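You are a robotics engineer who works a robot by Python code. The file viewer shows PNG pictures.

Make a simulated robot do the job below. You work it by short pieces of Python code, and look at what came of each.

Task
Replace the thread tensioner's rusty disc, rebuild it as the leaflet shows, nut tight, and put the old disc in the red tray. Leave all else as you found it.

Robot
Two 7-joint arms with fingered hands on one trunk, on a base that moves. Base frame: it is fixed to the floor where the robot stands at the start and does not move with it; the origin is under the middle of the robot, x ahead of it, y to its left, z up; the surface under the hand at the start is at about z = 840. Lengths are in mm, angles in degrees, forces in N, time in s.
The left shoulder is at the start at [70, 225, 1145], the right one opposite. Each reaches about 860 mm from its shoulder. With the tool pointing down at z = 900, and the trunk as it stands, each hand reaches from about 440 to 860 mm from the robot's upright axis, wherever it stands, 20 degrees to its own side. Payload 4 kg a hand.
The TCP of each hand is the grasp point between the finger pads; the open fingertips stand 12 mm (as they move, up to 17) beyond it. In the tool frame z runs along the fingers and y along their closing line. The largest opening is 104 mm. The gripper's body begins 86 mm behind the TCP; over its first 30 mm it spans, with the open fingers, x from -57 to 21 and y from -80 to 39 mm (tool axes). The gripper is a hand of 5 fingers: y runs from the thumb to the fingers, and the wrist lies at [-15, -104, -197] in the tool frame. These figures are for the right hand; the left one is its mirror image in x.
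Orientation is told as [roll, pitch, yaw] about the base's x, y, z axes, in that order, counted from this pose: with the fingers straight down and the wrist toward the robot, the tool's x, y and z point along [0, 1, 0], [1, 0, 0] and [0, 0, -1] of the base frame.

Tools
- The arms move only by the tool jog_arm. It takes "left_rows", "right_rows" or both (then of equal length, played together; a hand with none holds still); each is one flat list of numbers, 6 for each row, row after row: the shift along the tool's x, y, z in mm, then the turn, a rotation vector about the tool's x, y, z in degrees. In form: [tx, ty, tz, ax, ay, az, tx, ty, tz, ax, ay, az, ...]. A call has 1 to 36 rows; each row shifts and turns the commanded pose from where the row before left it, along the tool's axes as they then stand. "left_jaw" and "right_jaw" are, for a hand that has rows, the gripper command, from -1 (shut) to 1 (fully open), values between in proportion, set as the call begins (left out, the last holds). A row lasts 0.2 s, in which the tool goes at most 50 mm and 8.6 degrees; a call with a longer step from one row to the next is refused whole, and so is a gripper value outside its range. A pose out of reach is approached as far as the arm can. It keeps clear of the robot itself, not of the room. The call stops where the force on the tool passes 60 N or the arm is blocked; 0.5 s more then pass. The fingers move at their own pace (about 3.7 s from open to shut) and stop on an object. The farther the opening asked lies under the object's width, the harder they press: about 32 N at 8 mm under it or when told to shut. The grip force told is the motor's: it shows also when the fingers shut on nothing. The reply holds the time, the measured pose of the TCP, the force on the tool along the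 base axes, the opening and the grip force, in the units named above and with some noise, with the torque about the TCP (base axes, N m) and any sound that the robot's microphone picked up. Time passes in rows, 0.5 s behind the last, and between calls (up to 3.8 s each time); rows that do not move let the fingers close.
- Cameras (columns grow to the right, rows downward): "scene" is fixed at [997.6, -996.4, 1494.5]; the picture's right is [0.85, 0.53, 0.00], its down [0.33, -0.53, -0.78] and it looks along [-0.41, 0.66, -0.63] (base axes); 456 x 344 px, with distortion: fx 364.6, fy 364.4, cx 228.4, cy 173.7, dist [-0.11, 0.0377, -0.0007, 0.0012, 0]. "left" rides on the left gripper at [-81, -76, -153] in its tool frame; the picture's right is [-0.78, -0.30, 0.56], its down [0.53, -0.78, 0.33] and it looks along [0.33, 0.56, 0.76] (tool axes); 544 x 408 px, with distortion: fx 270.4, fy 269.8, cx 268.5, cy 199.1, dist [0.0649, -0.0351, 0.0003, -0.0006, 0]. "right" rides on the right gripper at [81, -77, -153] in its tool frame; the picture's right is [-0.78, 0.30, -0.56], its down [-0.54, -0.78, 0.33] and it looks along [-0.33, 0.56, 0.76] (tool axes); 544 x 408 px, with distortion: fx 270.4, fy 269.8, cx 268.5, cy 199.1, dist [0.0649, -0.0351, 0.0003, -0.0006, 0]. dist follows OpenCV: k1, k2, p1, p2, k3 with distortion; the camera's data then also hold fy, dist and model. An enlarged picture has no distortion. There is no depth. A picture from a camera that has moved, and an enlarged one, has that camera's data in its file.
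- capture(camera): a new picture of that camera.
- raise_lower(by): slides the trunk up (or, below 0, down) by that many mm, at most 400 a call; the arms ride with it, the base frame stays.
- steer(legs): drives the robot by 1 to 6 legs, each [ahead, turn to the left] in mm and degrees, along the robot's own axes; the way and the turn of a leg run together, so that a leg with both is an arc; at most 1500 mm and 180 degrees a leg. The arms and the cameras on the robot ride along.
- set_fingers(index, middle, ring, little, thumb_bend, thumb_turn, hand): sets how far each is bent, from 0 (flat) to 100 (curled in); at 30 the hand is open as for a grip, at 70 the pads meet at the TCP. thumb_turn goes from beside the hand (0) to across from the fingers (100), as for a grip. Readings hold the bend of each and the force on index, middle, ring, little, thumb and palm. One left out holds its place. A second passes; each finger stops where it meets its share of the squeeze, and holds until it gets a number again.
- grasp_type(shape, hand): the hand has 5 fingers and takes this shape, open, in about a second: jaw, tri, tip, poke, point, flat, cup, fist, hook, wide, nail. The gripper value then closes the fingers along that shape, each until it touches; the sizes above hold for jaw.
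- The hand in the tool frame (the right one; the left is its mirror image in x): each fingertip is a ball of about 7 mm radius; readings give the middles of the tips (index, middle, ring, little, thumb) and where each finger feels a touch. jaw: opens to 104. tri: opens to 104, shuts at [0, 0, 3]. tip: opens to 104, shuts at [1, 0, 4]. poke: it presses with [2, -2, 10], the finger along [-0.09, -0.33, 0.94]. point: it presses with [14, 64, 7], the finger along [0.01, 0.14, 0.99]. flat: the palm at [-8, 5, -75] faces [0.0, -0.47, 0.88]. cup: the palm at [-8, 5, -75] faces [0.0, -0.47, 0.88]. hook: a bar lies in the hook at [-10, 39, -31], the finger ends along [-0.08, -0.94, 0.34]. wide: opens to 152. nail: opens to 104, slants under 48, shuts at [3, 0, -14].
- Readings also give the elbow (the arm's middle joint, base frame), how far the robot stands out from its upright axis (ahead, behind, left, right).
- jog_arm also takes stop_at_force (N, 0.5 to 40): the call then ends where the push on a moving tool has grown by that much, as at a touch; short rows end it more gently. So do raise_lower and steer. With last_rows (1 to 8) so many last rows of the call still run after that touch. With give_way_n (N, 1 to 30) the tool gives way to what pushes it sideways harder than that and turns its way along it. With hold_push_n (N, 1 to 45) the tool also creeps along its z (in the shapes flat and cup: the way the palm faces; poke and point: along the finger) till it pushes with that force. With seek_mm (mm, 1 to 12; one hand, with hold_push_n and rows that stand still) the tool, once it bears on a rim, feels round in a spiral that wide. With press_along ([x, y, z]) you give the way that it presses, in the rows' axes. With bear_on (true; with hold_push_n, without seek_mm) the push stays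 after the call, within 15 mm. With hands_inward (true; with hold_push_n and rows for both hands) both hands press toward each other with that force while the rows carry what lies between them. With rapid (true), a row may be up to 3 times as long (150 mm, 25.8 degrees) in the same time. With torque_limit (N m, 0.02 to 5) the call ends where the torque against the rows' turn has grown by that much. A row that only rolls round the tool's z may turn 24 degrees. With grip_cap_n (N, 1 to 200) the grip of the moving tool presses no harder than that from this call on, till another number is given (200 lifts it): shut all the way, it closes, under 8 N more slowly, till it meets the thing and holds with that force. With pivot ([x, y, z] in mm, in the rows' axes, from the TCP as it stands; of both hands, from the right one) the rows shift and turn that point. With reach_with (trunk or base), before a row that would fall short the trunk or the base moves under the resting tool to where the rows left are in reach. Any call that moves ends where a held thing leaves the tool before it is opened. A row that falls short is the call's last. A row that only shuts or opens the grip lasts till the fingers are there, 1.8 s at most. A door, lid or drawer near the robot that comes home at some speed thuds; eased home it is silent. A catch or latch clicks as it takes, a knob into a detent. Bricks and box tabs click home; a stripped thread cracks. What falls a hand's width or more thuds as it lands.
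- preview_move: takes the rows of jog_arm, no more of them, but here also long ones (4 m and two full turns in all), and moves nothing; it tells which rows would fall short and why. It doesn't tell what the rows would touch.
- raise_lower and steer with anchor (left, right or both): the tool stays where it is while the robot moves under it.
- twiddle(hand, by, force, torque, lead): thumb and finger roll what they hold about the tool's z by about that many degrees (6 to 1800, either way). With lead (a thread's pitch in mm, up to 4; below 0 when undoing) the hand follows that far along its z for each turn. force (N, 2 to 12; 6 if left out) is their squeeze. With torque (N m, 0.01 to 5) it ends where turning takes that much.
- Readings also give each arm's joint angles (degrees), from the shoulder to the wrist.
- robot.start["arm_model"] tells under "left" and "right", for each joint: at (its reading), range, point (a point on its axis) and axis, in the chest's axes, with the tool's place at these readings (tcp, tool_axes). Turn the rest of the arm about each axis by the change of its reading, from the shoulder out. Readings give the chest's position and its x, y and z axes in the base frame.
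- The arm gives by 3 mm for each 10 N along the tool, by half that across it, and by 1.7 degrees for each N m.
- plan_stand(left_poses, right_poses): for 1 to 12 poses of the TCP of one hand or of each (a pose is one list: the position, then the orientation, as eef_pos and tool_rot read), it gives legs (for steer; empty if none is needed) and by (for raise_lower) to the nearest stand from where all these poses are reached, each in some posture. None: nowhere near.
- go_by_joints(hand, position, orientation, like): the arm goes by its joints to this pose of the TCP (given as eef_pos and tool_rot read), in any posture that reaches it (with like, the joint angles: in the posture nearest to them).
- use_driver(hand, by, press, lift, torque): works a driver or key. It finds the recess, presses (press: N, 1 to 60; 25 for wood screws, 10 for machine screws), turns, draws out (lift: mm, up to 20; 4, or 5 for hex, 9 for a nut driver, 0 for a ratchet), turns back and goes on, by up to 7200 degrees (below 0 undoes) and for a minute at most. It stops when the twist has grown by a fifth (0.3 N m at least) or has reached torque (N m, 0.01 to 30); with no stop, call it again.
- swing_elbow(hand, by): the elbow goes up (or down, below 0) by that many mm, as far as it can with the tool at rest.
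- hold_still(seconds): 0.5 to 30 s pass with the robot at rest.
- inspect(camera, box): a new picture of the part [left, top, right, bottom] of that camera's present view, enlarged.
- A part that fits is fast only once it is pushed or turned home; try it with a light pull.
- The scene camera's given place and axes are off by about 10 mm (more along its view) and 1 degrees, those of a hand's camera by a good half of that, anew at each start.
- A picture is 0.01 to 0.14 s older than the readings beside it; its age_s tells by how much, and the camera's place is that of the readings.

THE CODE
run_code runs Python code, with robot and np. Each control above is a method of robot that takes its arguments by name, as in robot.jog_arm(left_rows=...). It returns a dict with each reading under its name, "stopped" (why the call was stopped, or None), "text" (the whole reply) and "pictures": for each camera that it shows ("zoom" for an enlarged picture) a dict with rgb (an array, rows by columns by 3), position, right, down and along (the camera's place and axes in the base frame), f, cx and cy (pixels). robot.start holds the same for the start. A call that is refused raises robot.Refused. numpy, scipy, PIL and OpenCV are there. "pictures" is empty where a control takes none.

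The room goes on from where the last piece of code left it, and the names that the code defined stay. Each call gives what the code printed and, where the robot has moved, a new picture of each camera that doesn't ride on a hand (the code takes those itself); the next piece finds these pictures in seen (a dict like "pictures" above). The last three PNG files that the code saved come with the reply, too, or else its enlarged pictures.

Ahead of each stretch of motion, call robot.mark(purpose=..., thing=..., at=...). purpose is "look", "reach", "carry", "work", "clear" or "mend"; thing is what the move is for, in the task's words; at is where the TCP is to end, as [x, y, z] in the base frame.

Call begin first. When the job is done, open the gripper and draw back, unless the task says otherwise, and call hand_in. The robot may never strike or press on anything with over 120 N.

Request:
begin()

```text
The code runs in /workdir/runs/start0.
time_s: 0.0
left_eef_pos: [607.7, -64.1, 1110.8]
left_tool_rot: [0.0, 0.0, 0.1]
left_contact_force: [-0.4, 0.2, -0.6]
left_moment: [0.0, 0.0, 0.03]
left_finger_gap: 103.4
left_gripper_force: 0.1
left_shape: jaw
left_bend: [30.0, 30.0, 30.0, 30.0, 30.0, 97.0]
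left_finger forces: [0.0, 0.0, 0.0, 0.1, 0.0, 0.0]
left_fingertips: [[-6.8, 58.0, 3.5], [11.1, 59.2, 4.3], [28.5, 60.7, -0.1], [43.6, 57.8, -20.1], [0.3, -59.0, 2.3]]
left_joint angles: [73.9, -18.5, -27.4, 73.2, 3.1, -113.8, 33.8]
left_elbow: [373.3, 109.6, 1074.2]
right_eef_pos: [350.5, -456.0, 1111.4]
right_tool_rot: [0.1, 0.0, 0.0]
right_contact_force: [0.2, 0.8, 0.6]
right_moment: [-0.01, -0.01, -0.01]
right_finger_gap: 103.8
right_gripper_force: 0.1
right_shape: jaw
right_bend: [30.0, 30.0, 30.0, 30.0, 30.0, 97.0]
right_finger forces: [0.0, 0.0, 0.1, 0.0, 0.0, 0.0]
right_fingertips: [[6.1, 58.5, 2.2], [-11.6, 58.9, 4.1], [-27.3, 58.7, -0.4], [-43.0, 57.9, -19.3], [0.0, -58.9, 1.9]]
right_joint angles: [1.5, 71.2, 51.8, 122.3, 84.5, -110.4, 18.2]
right_elbow: [85.4, -543.8, 1052.1]
trunk travel left (down, up): [-640.0, 300.0]
robot x, y, heading: [-1.2, -3.1, 0.2]
stands out: [683.0, 270.0, 308.0, 611.0]
chest position: [0.2, 0.2, 1144.5]
chest axes: [[1.0, 0.0, -0.0002], [0.0, 1.0, 0.0002], [0.0002, -0.0002, 1.0]]
at 0 s; pictures: scene
```

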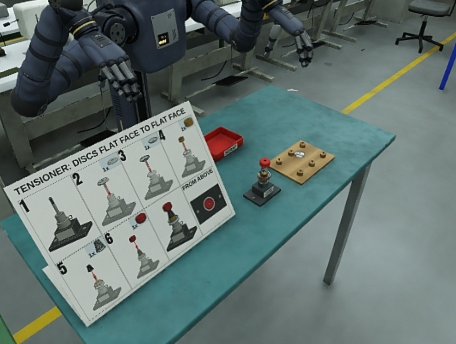

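```python
from PIL import Image
def save(p,name): Image.fromarray(p['rgb']).save(name)
r=robot.inspect(camera='scene',box=[0,95,240,335]); save(r['pictures']['zoom'],'a.png'); print(r['text']); print(r['pictures']['zoom']['rgb'].shape)
r=robot.inspect(camera='scene',box=[230,140,300,215]); save(r['pictures']['zoom'],'b.png')
r=robot.inspect(camera='scene',box=[260,125,345,195]); save(r['pictures']['zoom'],'c.png')
print(robot.start.keys()); print(robot.start['arm_model'])
```

```text
1.37 times; it has an f, cx and cy of its own
(347, 456, 3)
dict_keys(['stopped', 'text', 'time_s', 'left_eef_pos', 'left_tool_rot', 'left_contact_force', 'left_moment', 'left_finger_gap', 'left_gripper_force', 'left_shape', 'left_bend', 'left_finger forces', 'left_fingertips', 'left_joint angles', 'left_elbow', 'right_eef_pos', 'right_tool_rot', 'right_contact_force', 'right_moment', 'right_finger_gap', 'right_gripper_force', 'right_shape', 'right_bend', 'right_finger forces', 'right_fingertips', 'right_joint angles', 'right_elbow', 'trunk travel left (down, up)', 'robot x, y, heading', 'stands out', 'chest position', 'chest axes', 'pictures', 'arm_model'])
{'left': {'at': [73.89, -18.53, -27.38, 73.19, 3.12, -113.78, 33.82], 'range': [[-66.0, 170.0], [-23.0, 147.0], [-147.0, 147.0], [2.0, 144.0], [-164.0, 164.0], [-115.0, 115.0], [-172.0, 172.0]], 'point': [[69.8, 155.3, 0.0], [69.8, 225.3, 0.0], [160.0, 193.8, -26.0], [372.5, 111.7, -68.9], [425.6, 57.6, -1.7], [502.5, -49.7, 162.6], [535.6, -49.7, 118.7]], 'axis': [[0.0, -1.0, 0.0002], [0.2774, 0.0002, 0.9608], [-0.911, 0.3179, 0.2629], [-0.3987, -0.8421, -0.3633], [-0.3648, 0.5091, -0.7796], [-0.4439, -0.8311, -0.335], [-0.6018, -0.0004, 0.7986]], 'slides': [False, False, False, False, False, False, False], 'tcp': [606.9, -64.6, -34.7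], 'tool_axes': [[-0.0006, 1.0, 0.0001], [1.0, 0.0006, 0.0], [0.0, 0.0001, -1.0]]}, 'right': {'at': [1.46, 71.2, 51.79, 122.34, 84.53, -110.36, 18.21], 'range': [[-66.0, 170.0], [-23.0, 147.0], [-147.0, 147.0], [2.0, 144.0], [-164.0, 164.0], [-115.0, 115.0], [-172.0, 172.0]], 'point': [[69.8, -154.7, 0.1], [69.8, -224.7, 0.1], [70.6, -318.4, -31.7], [84.5, -542.2, -90.9], [140.9, -531.9, -7.5], [246.7, -470.2, 164.1], [279.8, -470.1, 120.2]], 'axis': [[0.0, -1.0, 0.0002], [-0.9997, 0.0, -0.0256], [0.0083, -0.9467, -0.3219], [-0.8005, -0.1992, 0.5653], [0.5019, 0.2927, 0.8139], [0.2498, -0.9499, 0.1877], [0.6018, 0.0004, -0.7986]], 'slides': [False, False, False, False, False, False, False], 'tcp': [351.1, -455.1, -33.1], 'tool_axes': [[-0.0002, 1.0, 0.0004], [1.0, 0.0002, 0.0], [0.0, 0.0004, -1.0]]}}
at 0 s; pictures: a.png, b.png, c.png
```

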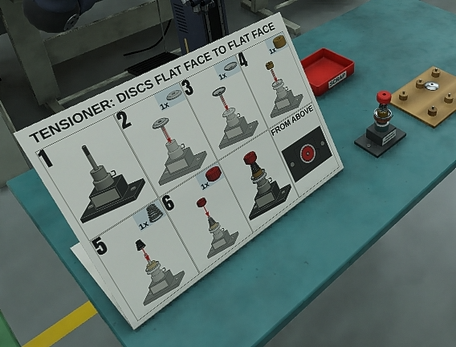

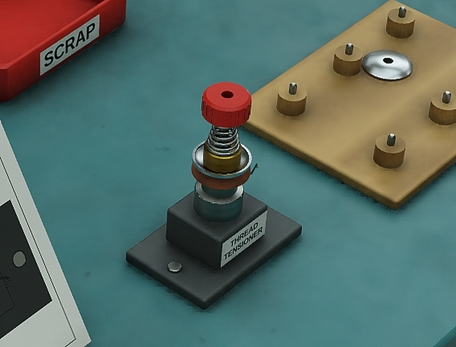

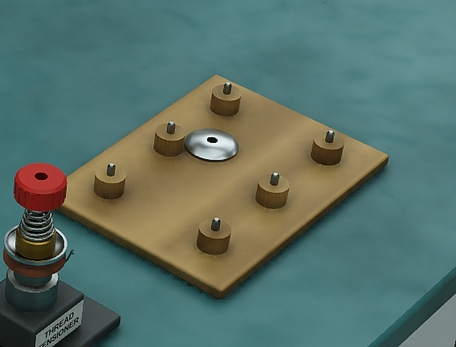

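```python
def zoom(cam,box,name=None,scale=2):
    r=robot.inspect(camera=cam,box=box); p=r['pictures']['zoom']
    if name:
        im=Image.fromarray(p['rgb']); im=im.resize((im.width*scale,im.height*scale),Image.LANCZOS); im.save(name)
    return p
def montage(ps,name,cols=2,scale=1.5):
    h,w=ps[0]['rgb'].shape[:2]
    rows=(len(ps)+cols-1)//cols
    M=Image.new('RGB',(w*cols,h*rows))
    for i,p in enumerate(ps): M.paste(Image.fromarray(p['rgb']),((i%cols)*w,(i//cols)*h))
    M=M.resize((int(M.width*scale),int(M.height*scale)),Image.LANCZOS); M.save(name)
ps=[zoom('scene',b) for b in ([25,185,100,255],[70,155,145,230],[115,140,180,205],[155,110,220,180])]
montage(ps,'a.png')
ps=[zoom('scene',b) for b in ([55,235,135,315],[105,210,175,285],[145,190,210,255],[175,165,240,230])]
montage(ps,'b.png')
ps=[zoom('scene',b) for b in ([245,152,285,197],[282,138,318,168],[200,120,250,165],[240,150,290,210])]
montage(ps,'c.png')
```

```text
at 0 s; pictures: a.png, b.png, c.png
```

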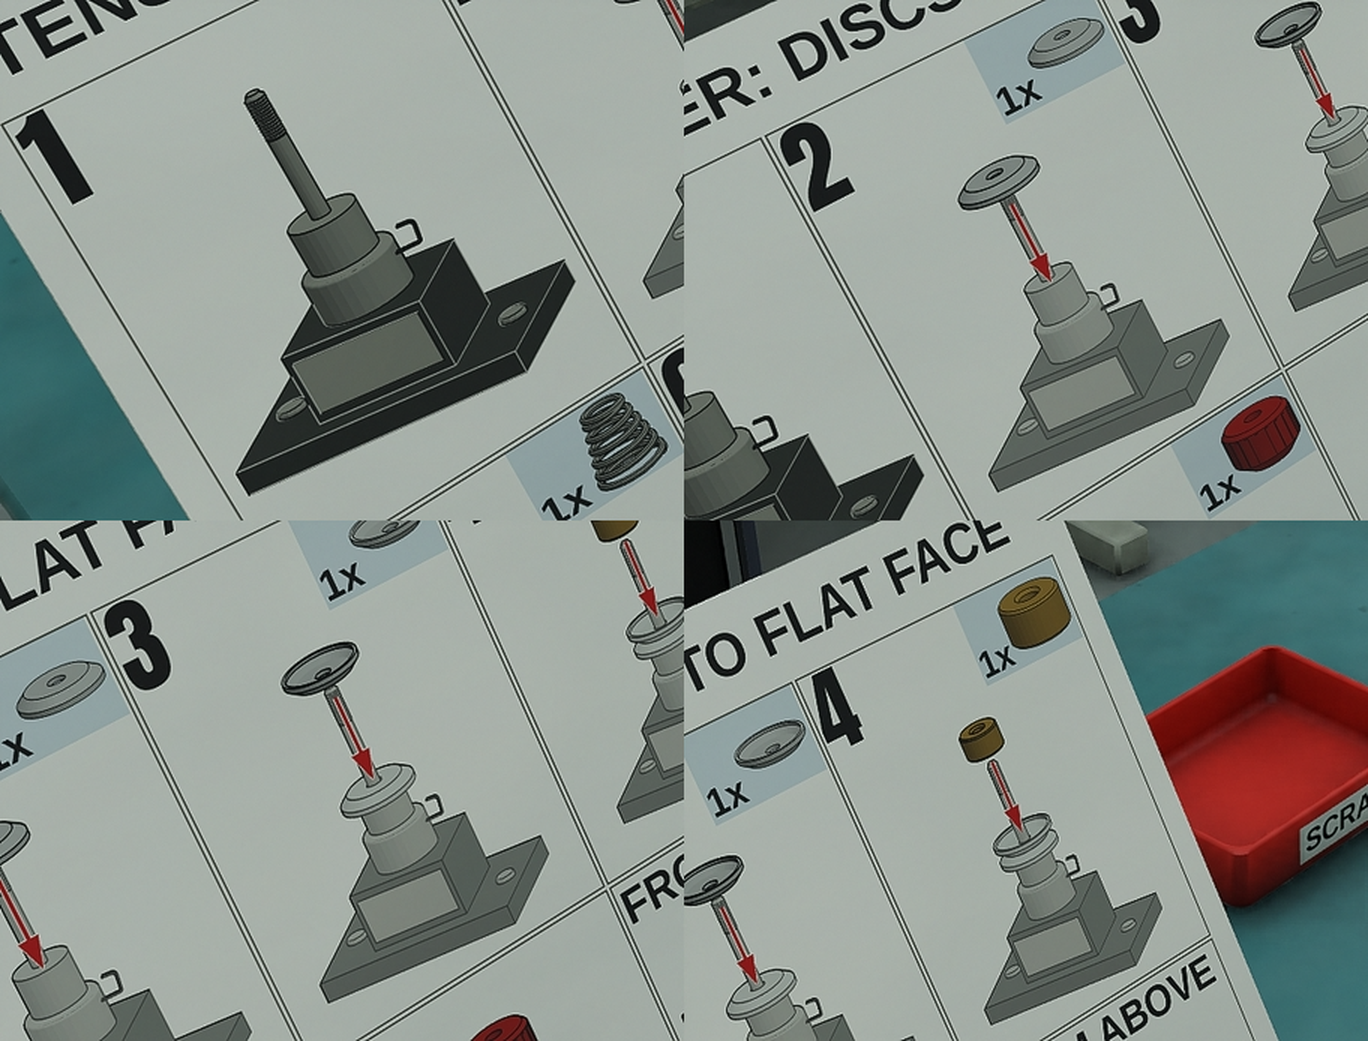

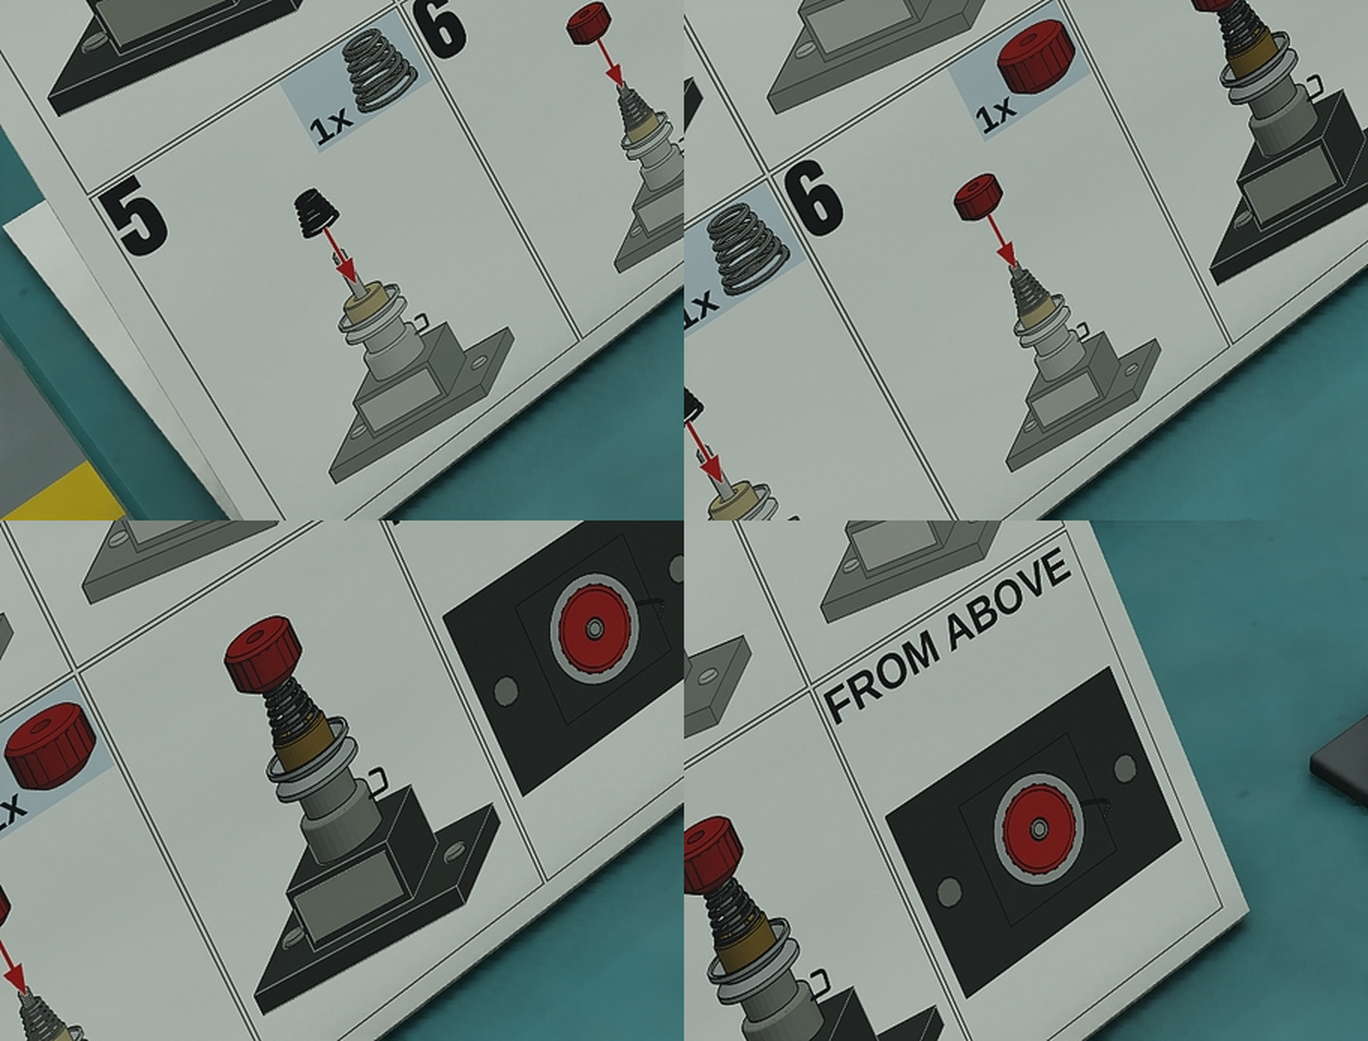

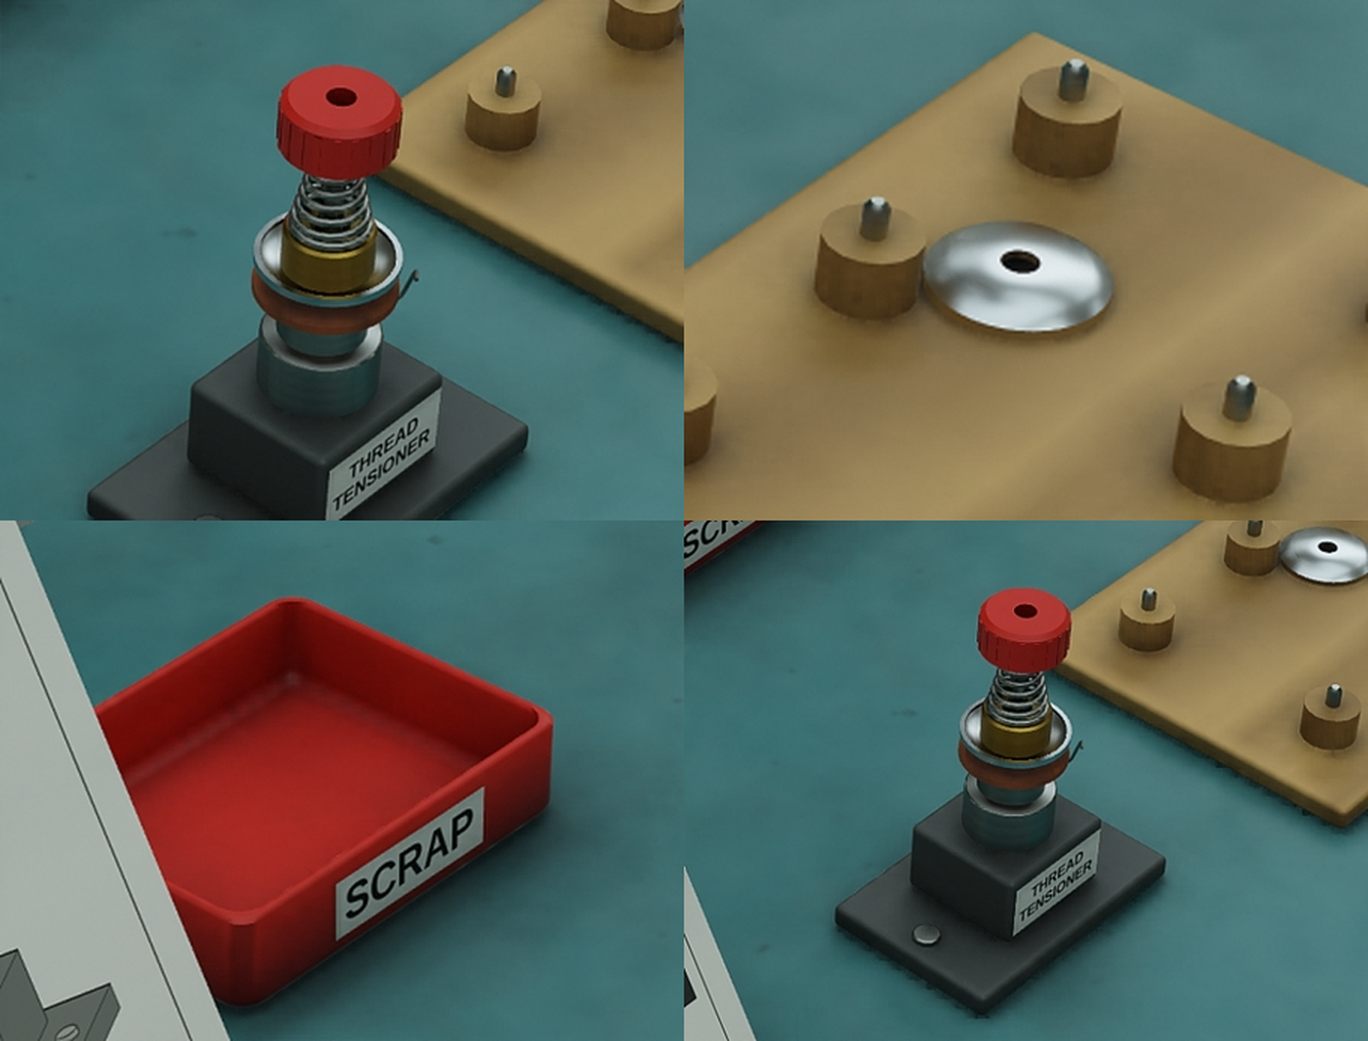

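```python
L0=robot.capture(camera='left')['pictures']['left']; R0=robot.capture(camera='right')['pictures']['right']; S0=robot.capture(camera='scene')['pictures']['scene']
def savep(p,name,scale=2):
    im=Image.fromarray(p['rgb']); im.resize((int(im.width*scale),int(im.height*scale)),Image.LANCZOS).save(name)
savep(L0,'a.png');savep(R0,'b.png');savep(S0,'c.png')
for p in (L0,R0,S0): print({k:v for k,v in p.items() if k!='rgb'})
```

```text
{'position': array([ 530.4, -147.4, 1262.2]), 'right': array([-0.2963, -0.7758, -0.557 ]), 'down': array([-0.7771,  0.5349, -0.3317]), 'along': array([ 0.5553,  0.3346, -0.7613]), 'f': 270.4, 'cx': 268.5, 'cy': 199.1, 'fy': 269.8, 'dist': array([ 0.0649, -0.0351,  0.0003, -0.0006,  0.    ]), 'model': 'radial', 'age_s': 0.015}
{'position': array([ 272.6, -374. , 1263.3]), 'right': array([ 0.2952, -0.7774,  0.5555]), 'down': array([-0.777 , -0.5337, -0.3338]), 'along': array([ 0.5559, -0.3331, -0.7616]), 'f': 270.4, 'cx': 268.5, 'cy': 199.1, 'fy': 269.8, 'dist': array([ 0.0649, -0.0351,  0.0003, -0.0006,  0.    ]), 'model': 'radial', 'age_s': 0.033}
{'position': array([ 997.6, -996.4, 1494.5]), 'right': array([0.8502, 0.5264, 0.    ]), 'down': array([ 0.3306, -0.5339, -0.7782]), 'along': array([-0.4097,  0.6617, -0.628 ]), 'f': 364.6, 'cx': 228.4, 'cy': 173.7, 'fy': 364.4, 'dist': array([-0.11  ,  0.0377, -0.0007,  0.0012,  0.    ]), 'model': 'radial', 'age_s': 0.046}
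at 0 s; pictures: a.png, b.png, c.png
```

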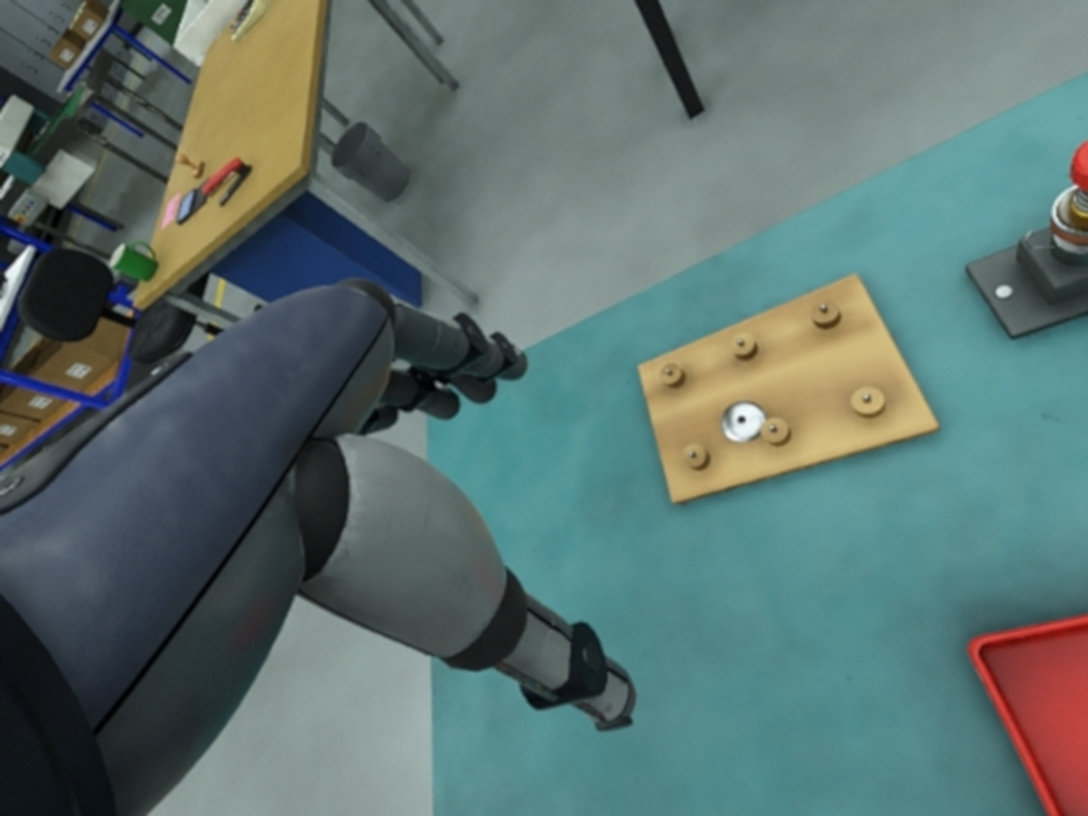

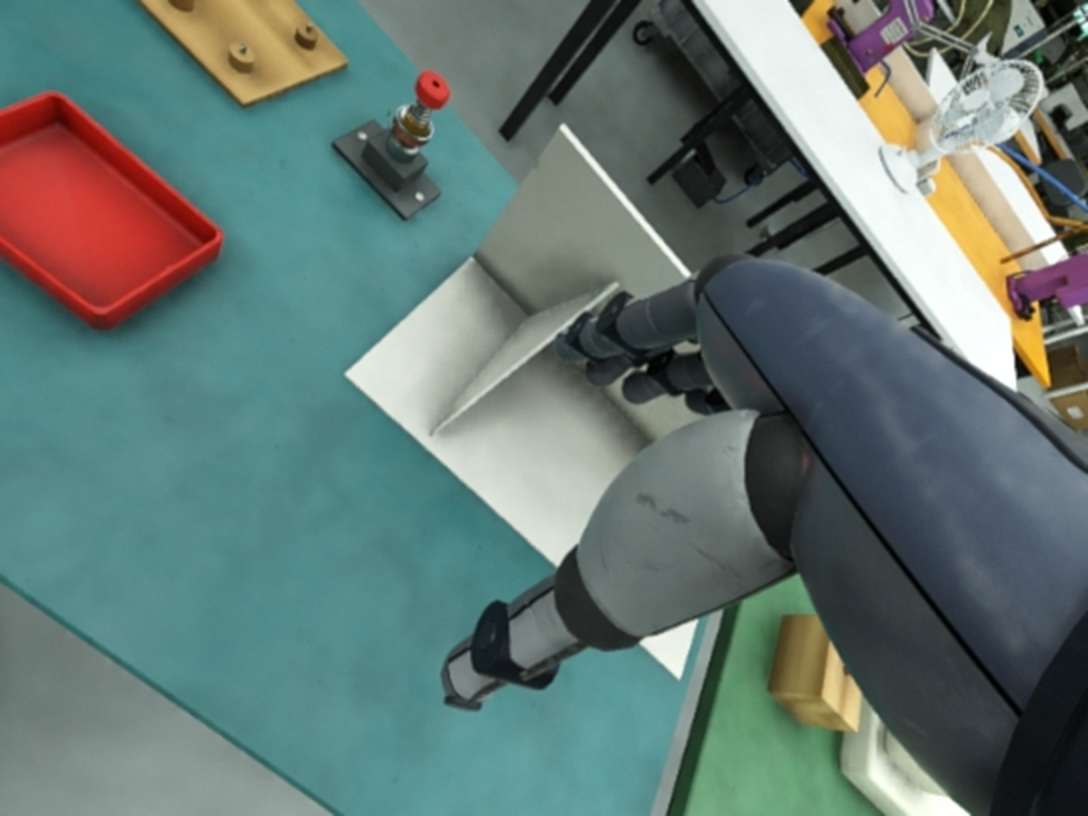

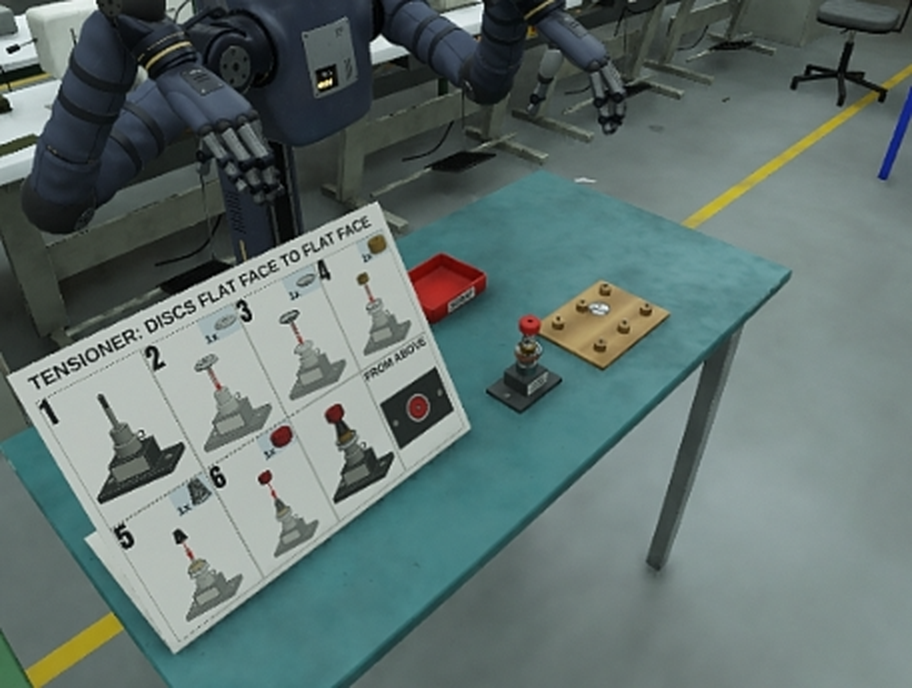

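```python
zLb=zoom('left',[310,125,480,255],'a.png')
zLt=zoom('left',[470,60,544,175],'b.png')
zRt=zoom('right',[155,28,245,115],'c.png')
for p in (zLb,zLt,zRt): print({k:v for k,v in p.items() if k!='rgb'}, p['rgb'].shape)
```

```text
{'position': array([ 530.4, -147.4, 1262.2]), 'right': array([-0.2963, -0.7758, -0.557 ]), 'down': array([-0.7771,  0.5349, -0.3317]), 'along': array([ 0.5553,  0.3346, -0.7613]), 'f': 854.0, 'cx': -119.1, 'cy': 233.2, 'age_s': 0.015} (410, 544, 3)
{'position': array([ 530.4, -147.4, 1262.2]), 'right': array([-0.2963, -0.7758, -0.557 ]), 'down': array([-0.7771,  0.5349, -0.3317]), 'along': array([ 0.5553,  0.3346, -0.7613]), 'f': 984.2, 'cx': -457.3, 'cy': 495.2, 'age_s': 0.015} (410, 544, 3)
{'position': array([ 272.6, -374. , 1263.3]), 'right': array([ 0.2952, -0.7774,  0.5555]), 'down': array([-0.777 , -0.5337, -0.3338]), 'along': array([ 0.5559, -0.3331, -0.7616]), 'f': 1301.3, 'cx': 596.1, 'cy': 809.3, 'age_s': 0.033} (410, 544, 3)
at 0 s; pictures: a.png, b.png, c.png
```

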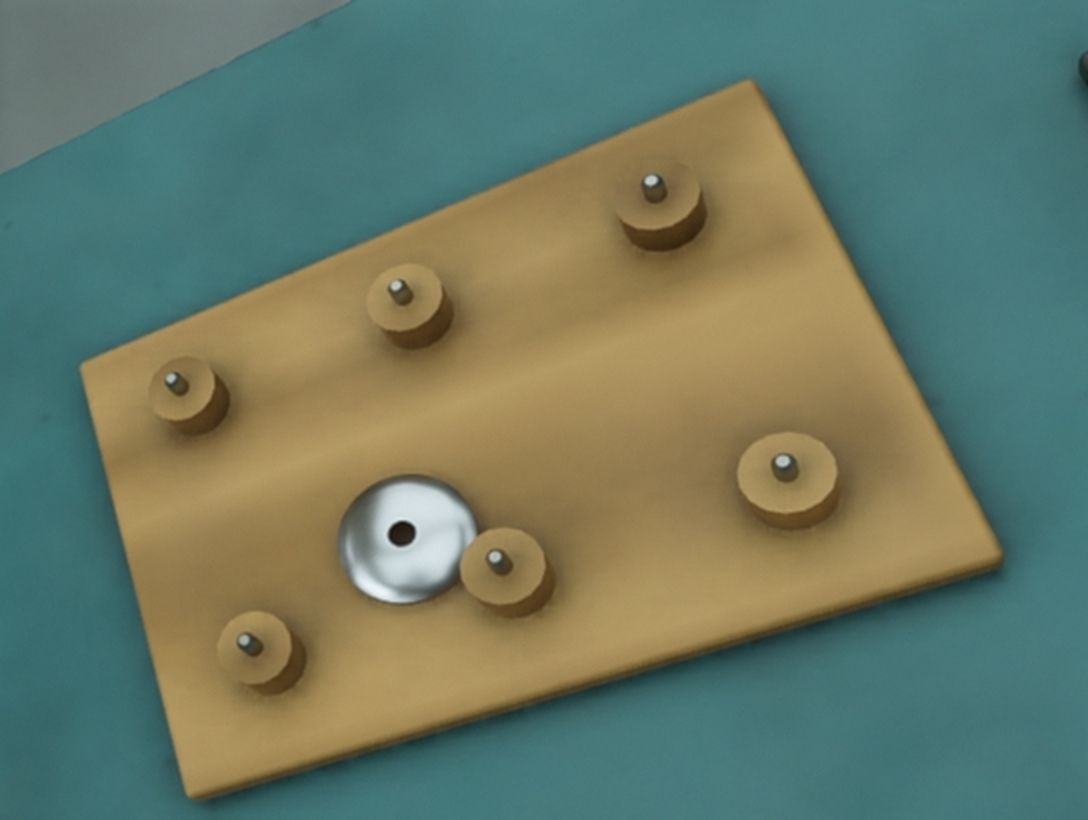

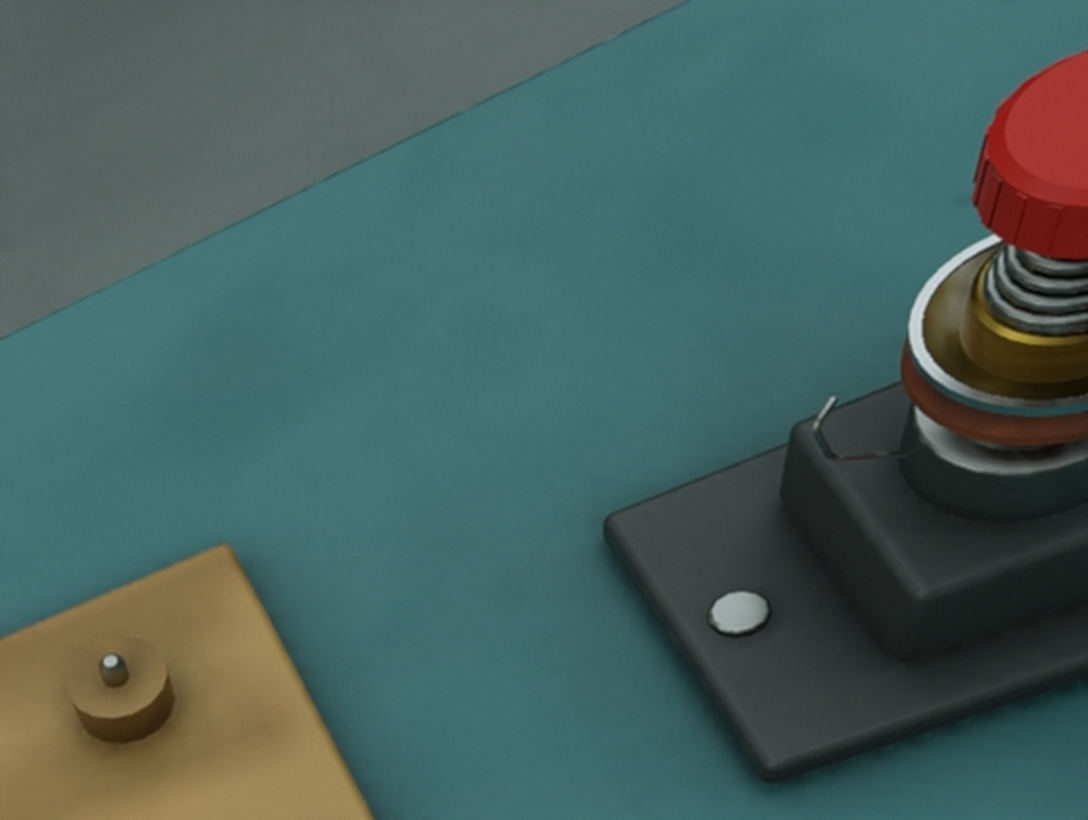

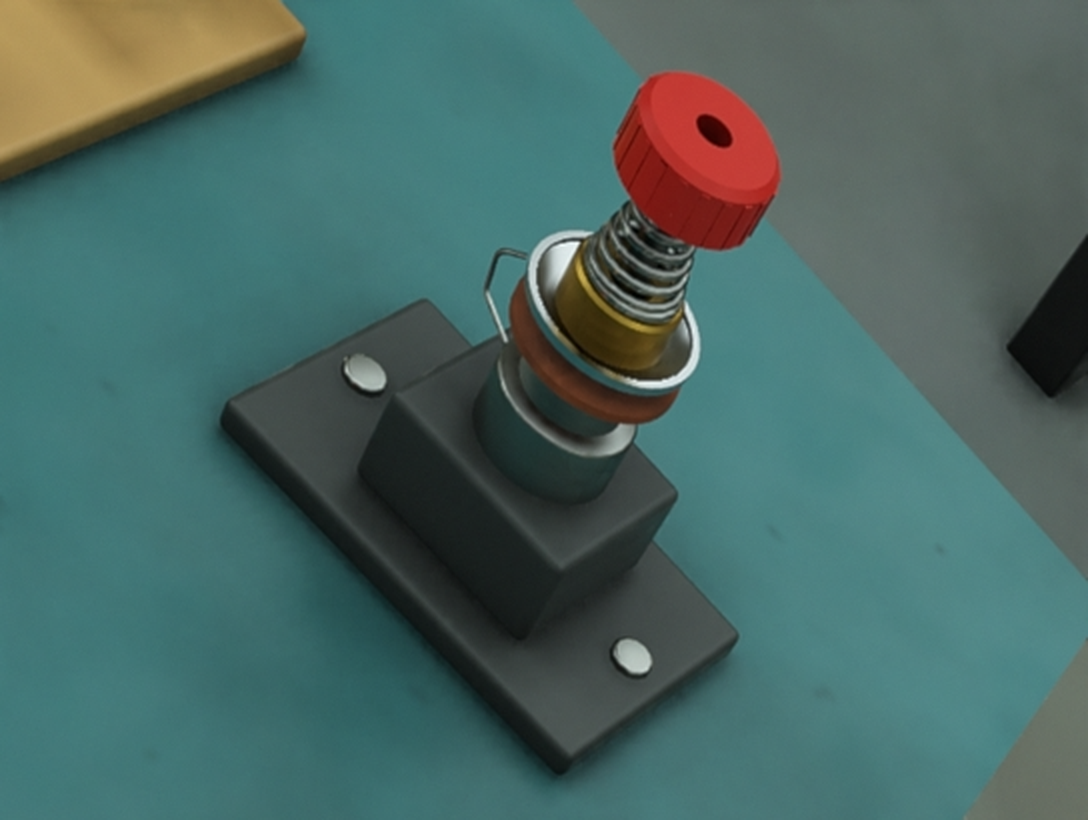

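```python
zSb=zoom('scene',[265,132,340,190],'a.png')
zSt=zoom('scene',[235,152,295,210],'b.png')
zRb=zoom('right',[65,0,180,70],'c.png')
for p in (zSb,zSt,zRb): print({k:v for k,v in p.items() if k!='rgb'}, p['rgb'].shape)
```

```text
{'position': array([ 997.6, -996.4, 1494.5]), 'right': array([0.8502, 0.5264, 0.    ]), 'down': array([ 0.3306, -0.5339, -0.7782]), 'along': array([-0.4097,  0.6617, -0.628 ]), 'f': 2157.6, 'cx': -214.0, 'cy': 249.3, 'age_s': 0.046} (347, 456, 3)
{'position': array([ 997.6, -996.4, 1494.5]), 'right': array([0.8502, 0.5264, 0.    ]), 'down': array([ 0.3306, -0.5339, -0.7782]), 'along': array([-0.4097,  0.6617, -0.628 ]), 'f': 2170.3, 'cx': 9.1, 'cy': 129.7, 'age_s': 0.046} (347, 456, 3)
{'position': array([ 272.6, -374. , 1263.3]), 'right': array([ 0.2952, -0.7774,  0.5555]), 'down': array([-0.777 , -0.5337, -0.3338]), 'along': array([ 0.5559, -0.3331, -0.7616]), 'f': 1319.4, 'cx': 964.0, 'cy': 985.7, 'age_s': 0.033} (410, 544, 3)
at 0 s; pictures: a.png, b.png, c.png
```

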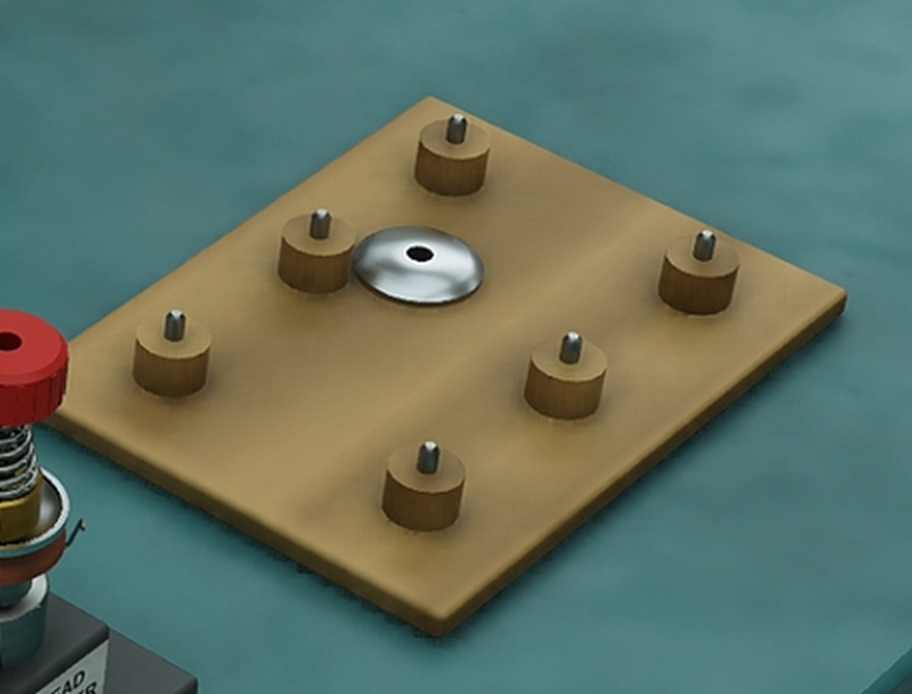

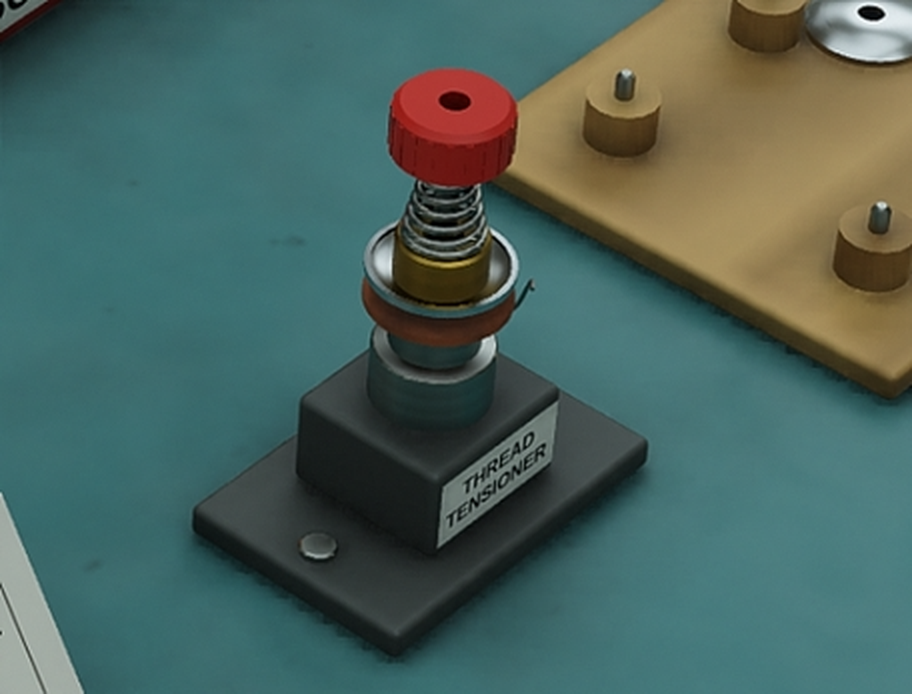

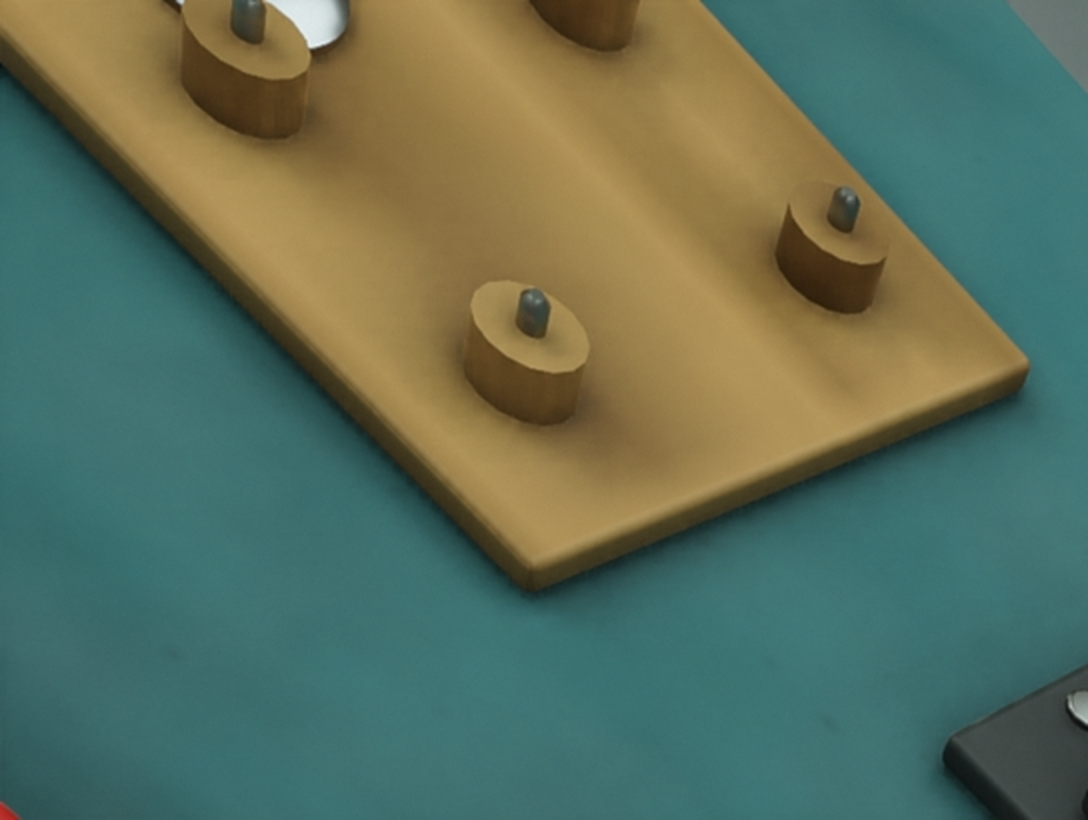

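```python
from scipy.spatial.transform import Rotation as Rot
from scipy.optimize import least_squares
import cv2
def ray(p,U,V,s=2):
    u=(U+0.5)/s-0.5; v=(V+0.5)/s-0.5
    d=np.array(p['along'])+np.array(p['right'])*(u-p['cx'])/p['f']+np.array(p['down'])*(v-p['cy'])/p['f']
    return np.array(p['position'],float),d/np.linalg.norm(d)
def tri(rays):
    A=np.zeros((3,3));b=np.zeros(3)
    for o,d in rays:
        M=np.eye(3)-np.outer(d,d);A+=M;b+=M@o
    X=np.linalg.solve(A,b)
    return X,[np.linalg.norm(np.cross(X-o,d)) for o,d in rays]
def onz(r,z):
    o,d=r; return o+d*(z-o[2])/d[2]
def proj(p,X,s=2):
    q=np.array(X)-p['position']; z=q@p['along']
    u=p['cx']+p['f']*(q@p['right'])/z; v=p['cy']+p['f']*(q@p['down'])/z
    return np.stack([(u+.5)*s-.5,(v+.5)*s-.5],-1)
np.set_printoptions(precision=2,suppress=True,linewidth=150)
obs={
'pNR':[(zSb,176,315),(zLb,783,461),(zRb,535,294)],  # near robot, right(-y)
'pNM':[(zSb,321,213),(zLb,495,557)],
'pNL':[(zSb,457,118),(zLb,244,640)],
'pFR':[(zSb,430,446),(zLb,652,181),(zRb,848,192)],
'pFM':[(zSb,572,336),(zLb,396,286)],
'pFL':[(zSb,707,235),(zLb,171,379)],
'disc':[(zSb,420,253),(zLb,401,532)],
'nut':[(zSt,454,100),(zRt,714,130)],
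'scrR':[(zSt,318,545),(zRt,632,656)],
'scrL':[(zLt,739,611),(zRt,365,372)],
'cFR':[(zSb,441,620),(zLb,752,81),(zRb,1028,362)],
'cNR':[(zLb,1002,555),(zRb,533,568)],
'cFL':[(zSb,846,291),(zLb,81,366)],
'cNL':[(zSb,430,96),(zLb,189,795)],
'blkNR':[(zSt,301,400),(zRt,561,568)],
'blkFR':[(zSt,439,480),(zRt,677,492)],
'blkNL':[(zLt,921,595),(zRt,397,394)],
}
for k,o in obs.items():
    X,e=tri([ray(*a) for a in o]); print(k,X,np.array(e))
```

```text
pNR [ 673.58 -191.65  872.63] [ 7.79  7.48 11.7 ]
pNM [ 684.59 -134.37  862.61] [2.37 2.37]
pNL [697.29 -74.83 862.04] [1.86 1.86]
pFR [ 747.02 -207.8   872.4 ] [ 7.26  8.11 12.14]
pFM [ 758.54 -150.49  862.76] [2.23 2.23]
pFL [771.57 -90.88 861.8 ] [1.91 1.91]
disc [ 706.96 -118.9   849.09] [2.23 2.23]
nut [ 695.44 -326.98  956.37] [7.02 7.02]
scrR [ 688.03 -361.95  853.18] [6.86 6.86]
scrL [ 683.06 -288.31  877.72] [2.68 2.68]
cFR [ 767.04 -241.76  852.08] [ 7.14  8.53 12.39]
cNR [ 629.11 -213.9   877.11] [1.4 1.4]
cFL [803.55 -67.62 842.09] [1.91 1.91]
cNL [677.13 -39.85 841.99] [2.28 2.28]
blkNR [ 672.6  -343.28  874.8 ] [7.16 7.16]
blkFR [ 710.57 -351.42  875.13] [6.86 6.86]
blkNL [ 663.24 -298.86  896.97] [2.49 2.49]
at 0 s; pictures: none, as the robot has not moved
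```

```python
def projraw(p,X):
    q=np.array(X,float)-p['position']; c=np.array([q@p['right'],q@p['down'],q@p['along']])
    K=np.array([[p['f'],0,p['cx']],[0,p['fy'],p['cy']],[0,0,1]])
    uv,_=cv2.projectPoints(c.reshape(1,1,3),np.zeros(3),np.zeros(3),K,np.array(p['dist'],float))
    return uv.ravel()
def rayraw(p,U,V,s=2):
    u=(U+0.5)/s-0.5; v=(V+0.5)/s-0.5
    K=np.array([[p['f'],0,p['cx']],[0,p['fy'],p['cy']],[0,0,1]])
    n=cv2.undistortPoints(np.array([[[u,v]]],float),K,np.array(p['dist'],float)).ravel()
    d=p['along']+p['right']*n[0]+p['down']*n[1]
    return np.array(p['position'],float),d/np.linalg.norm(d)
print('leaf top L',tri([rayraw(S0,378,202),rayraw(R0,563,124)]))
print('leaf bot L',onz(rayraw(S0,470,430),840),onz(rayraw(R0,473,258),840))
print('leaf bot R',onz(rayraw(S0,175,652),840))
print('foot',onz(rayraw(R0,345,374),840),onz(rayraw(R0,680,679),840))
print('leaf top R',onz(rayraw(S0,7,373),1085))
print('tray',tri([rayraw(S0,487,276),rayraw(R0,54,93),rayraw(L0,970,643)]))
for uv in [(54,93),(222,235),(102,322)]: print(onz(rayraw(R0,*uv),870))
zRf=zoom('right',[205,130,385,370],'a.png')
zSr=zoom('scene',[90,55,150,105],'b.png')
zSl=zoom('scene',[258,20,322,72],'c.png')
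```

```text
leaf top L (array([ 528.99, -404.72, 1107.61]), [np.float64(4.850438926984802), np.float64(4.850438926984866)])
leaf bot L [ 670.65 -438.07  840.  ] [ 685.39 -432.51  840.  ]
leaf bot R [ 585.02 -847.74  840.  ]
foot [ 491.31 -389.45  840.  ] [ 399.26 -807.49  840.  ]
leaf top R [ 407.5 -807.2 1085. ]
tray (array([ 531.1 , -153.46,  874.1 ]), [np.float64(9.029649750563463), np.float64(11.60086647395355), np.float64(6.698192086572363)])
[ 542.58 -138.39  870.  ]
[ 520.82 -265.86  870.  ]
[ 420.41 -254.48  870.  ]
at 0 s; pictures: a.png, b.png, c.png
```

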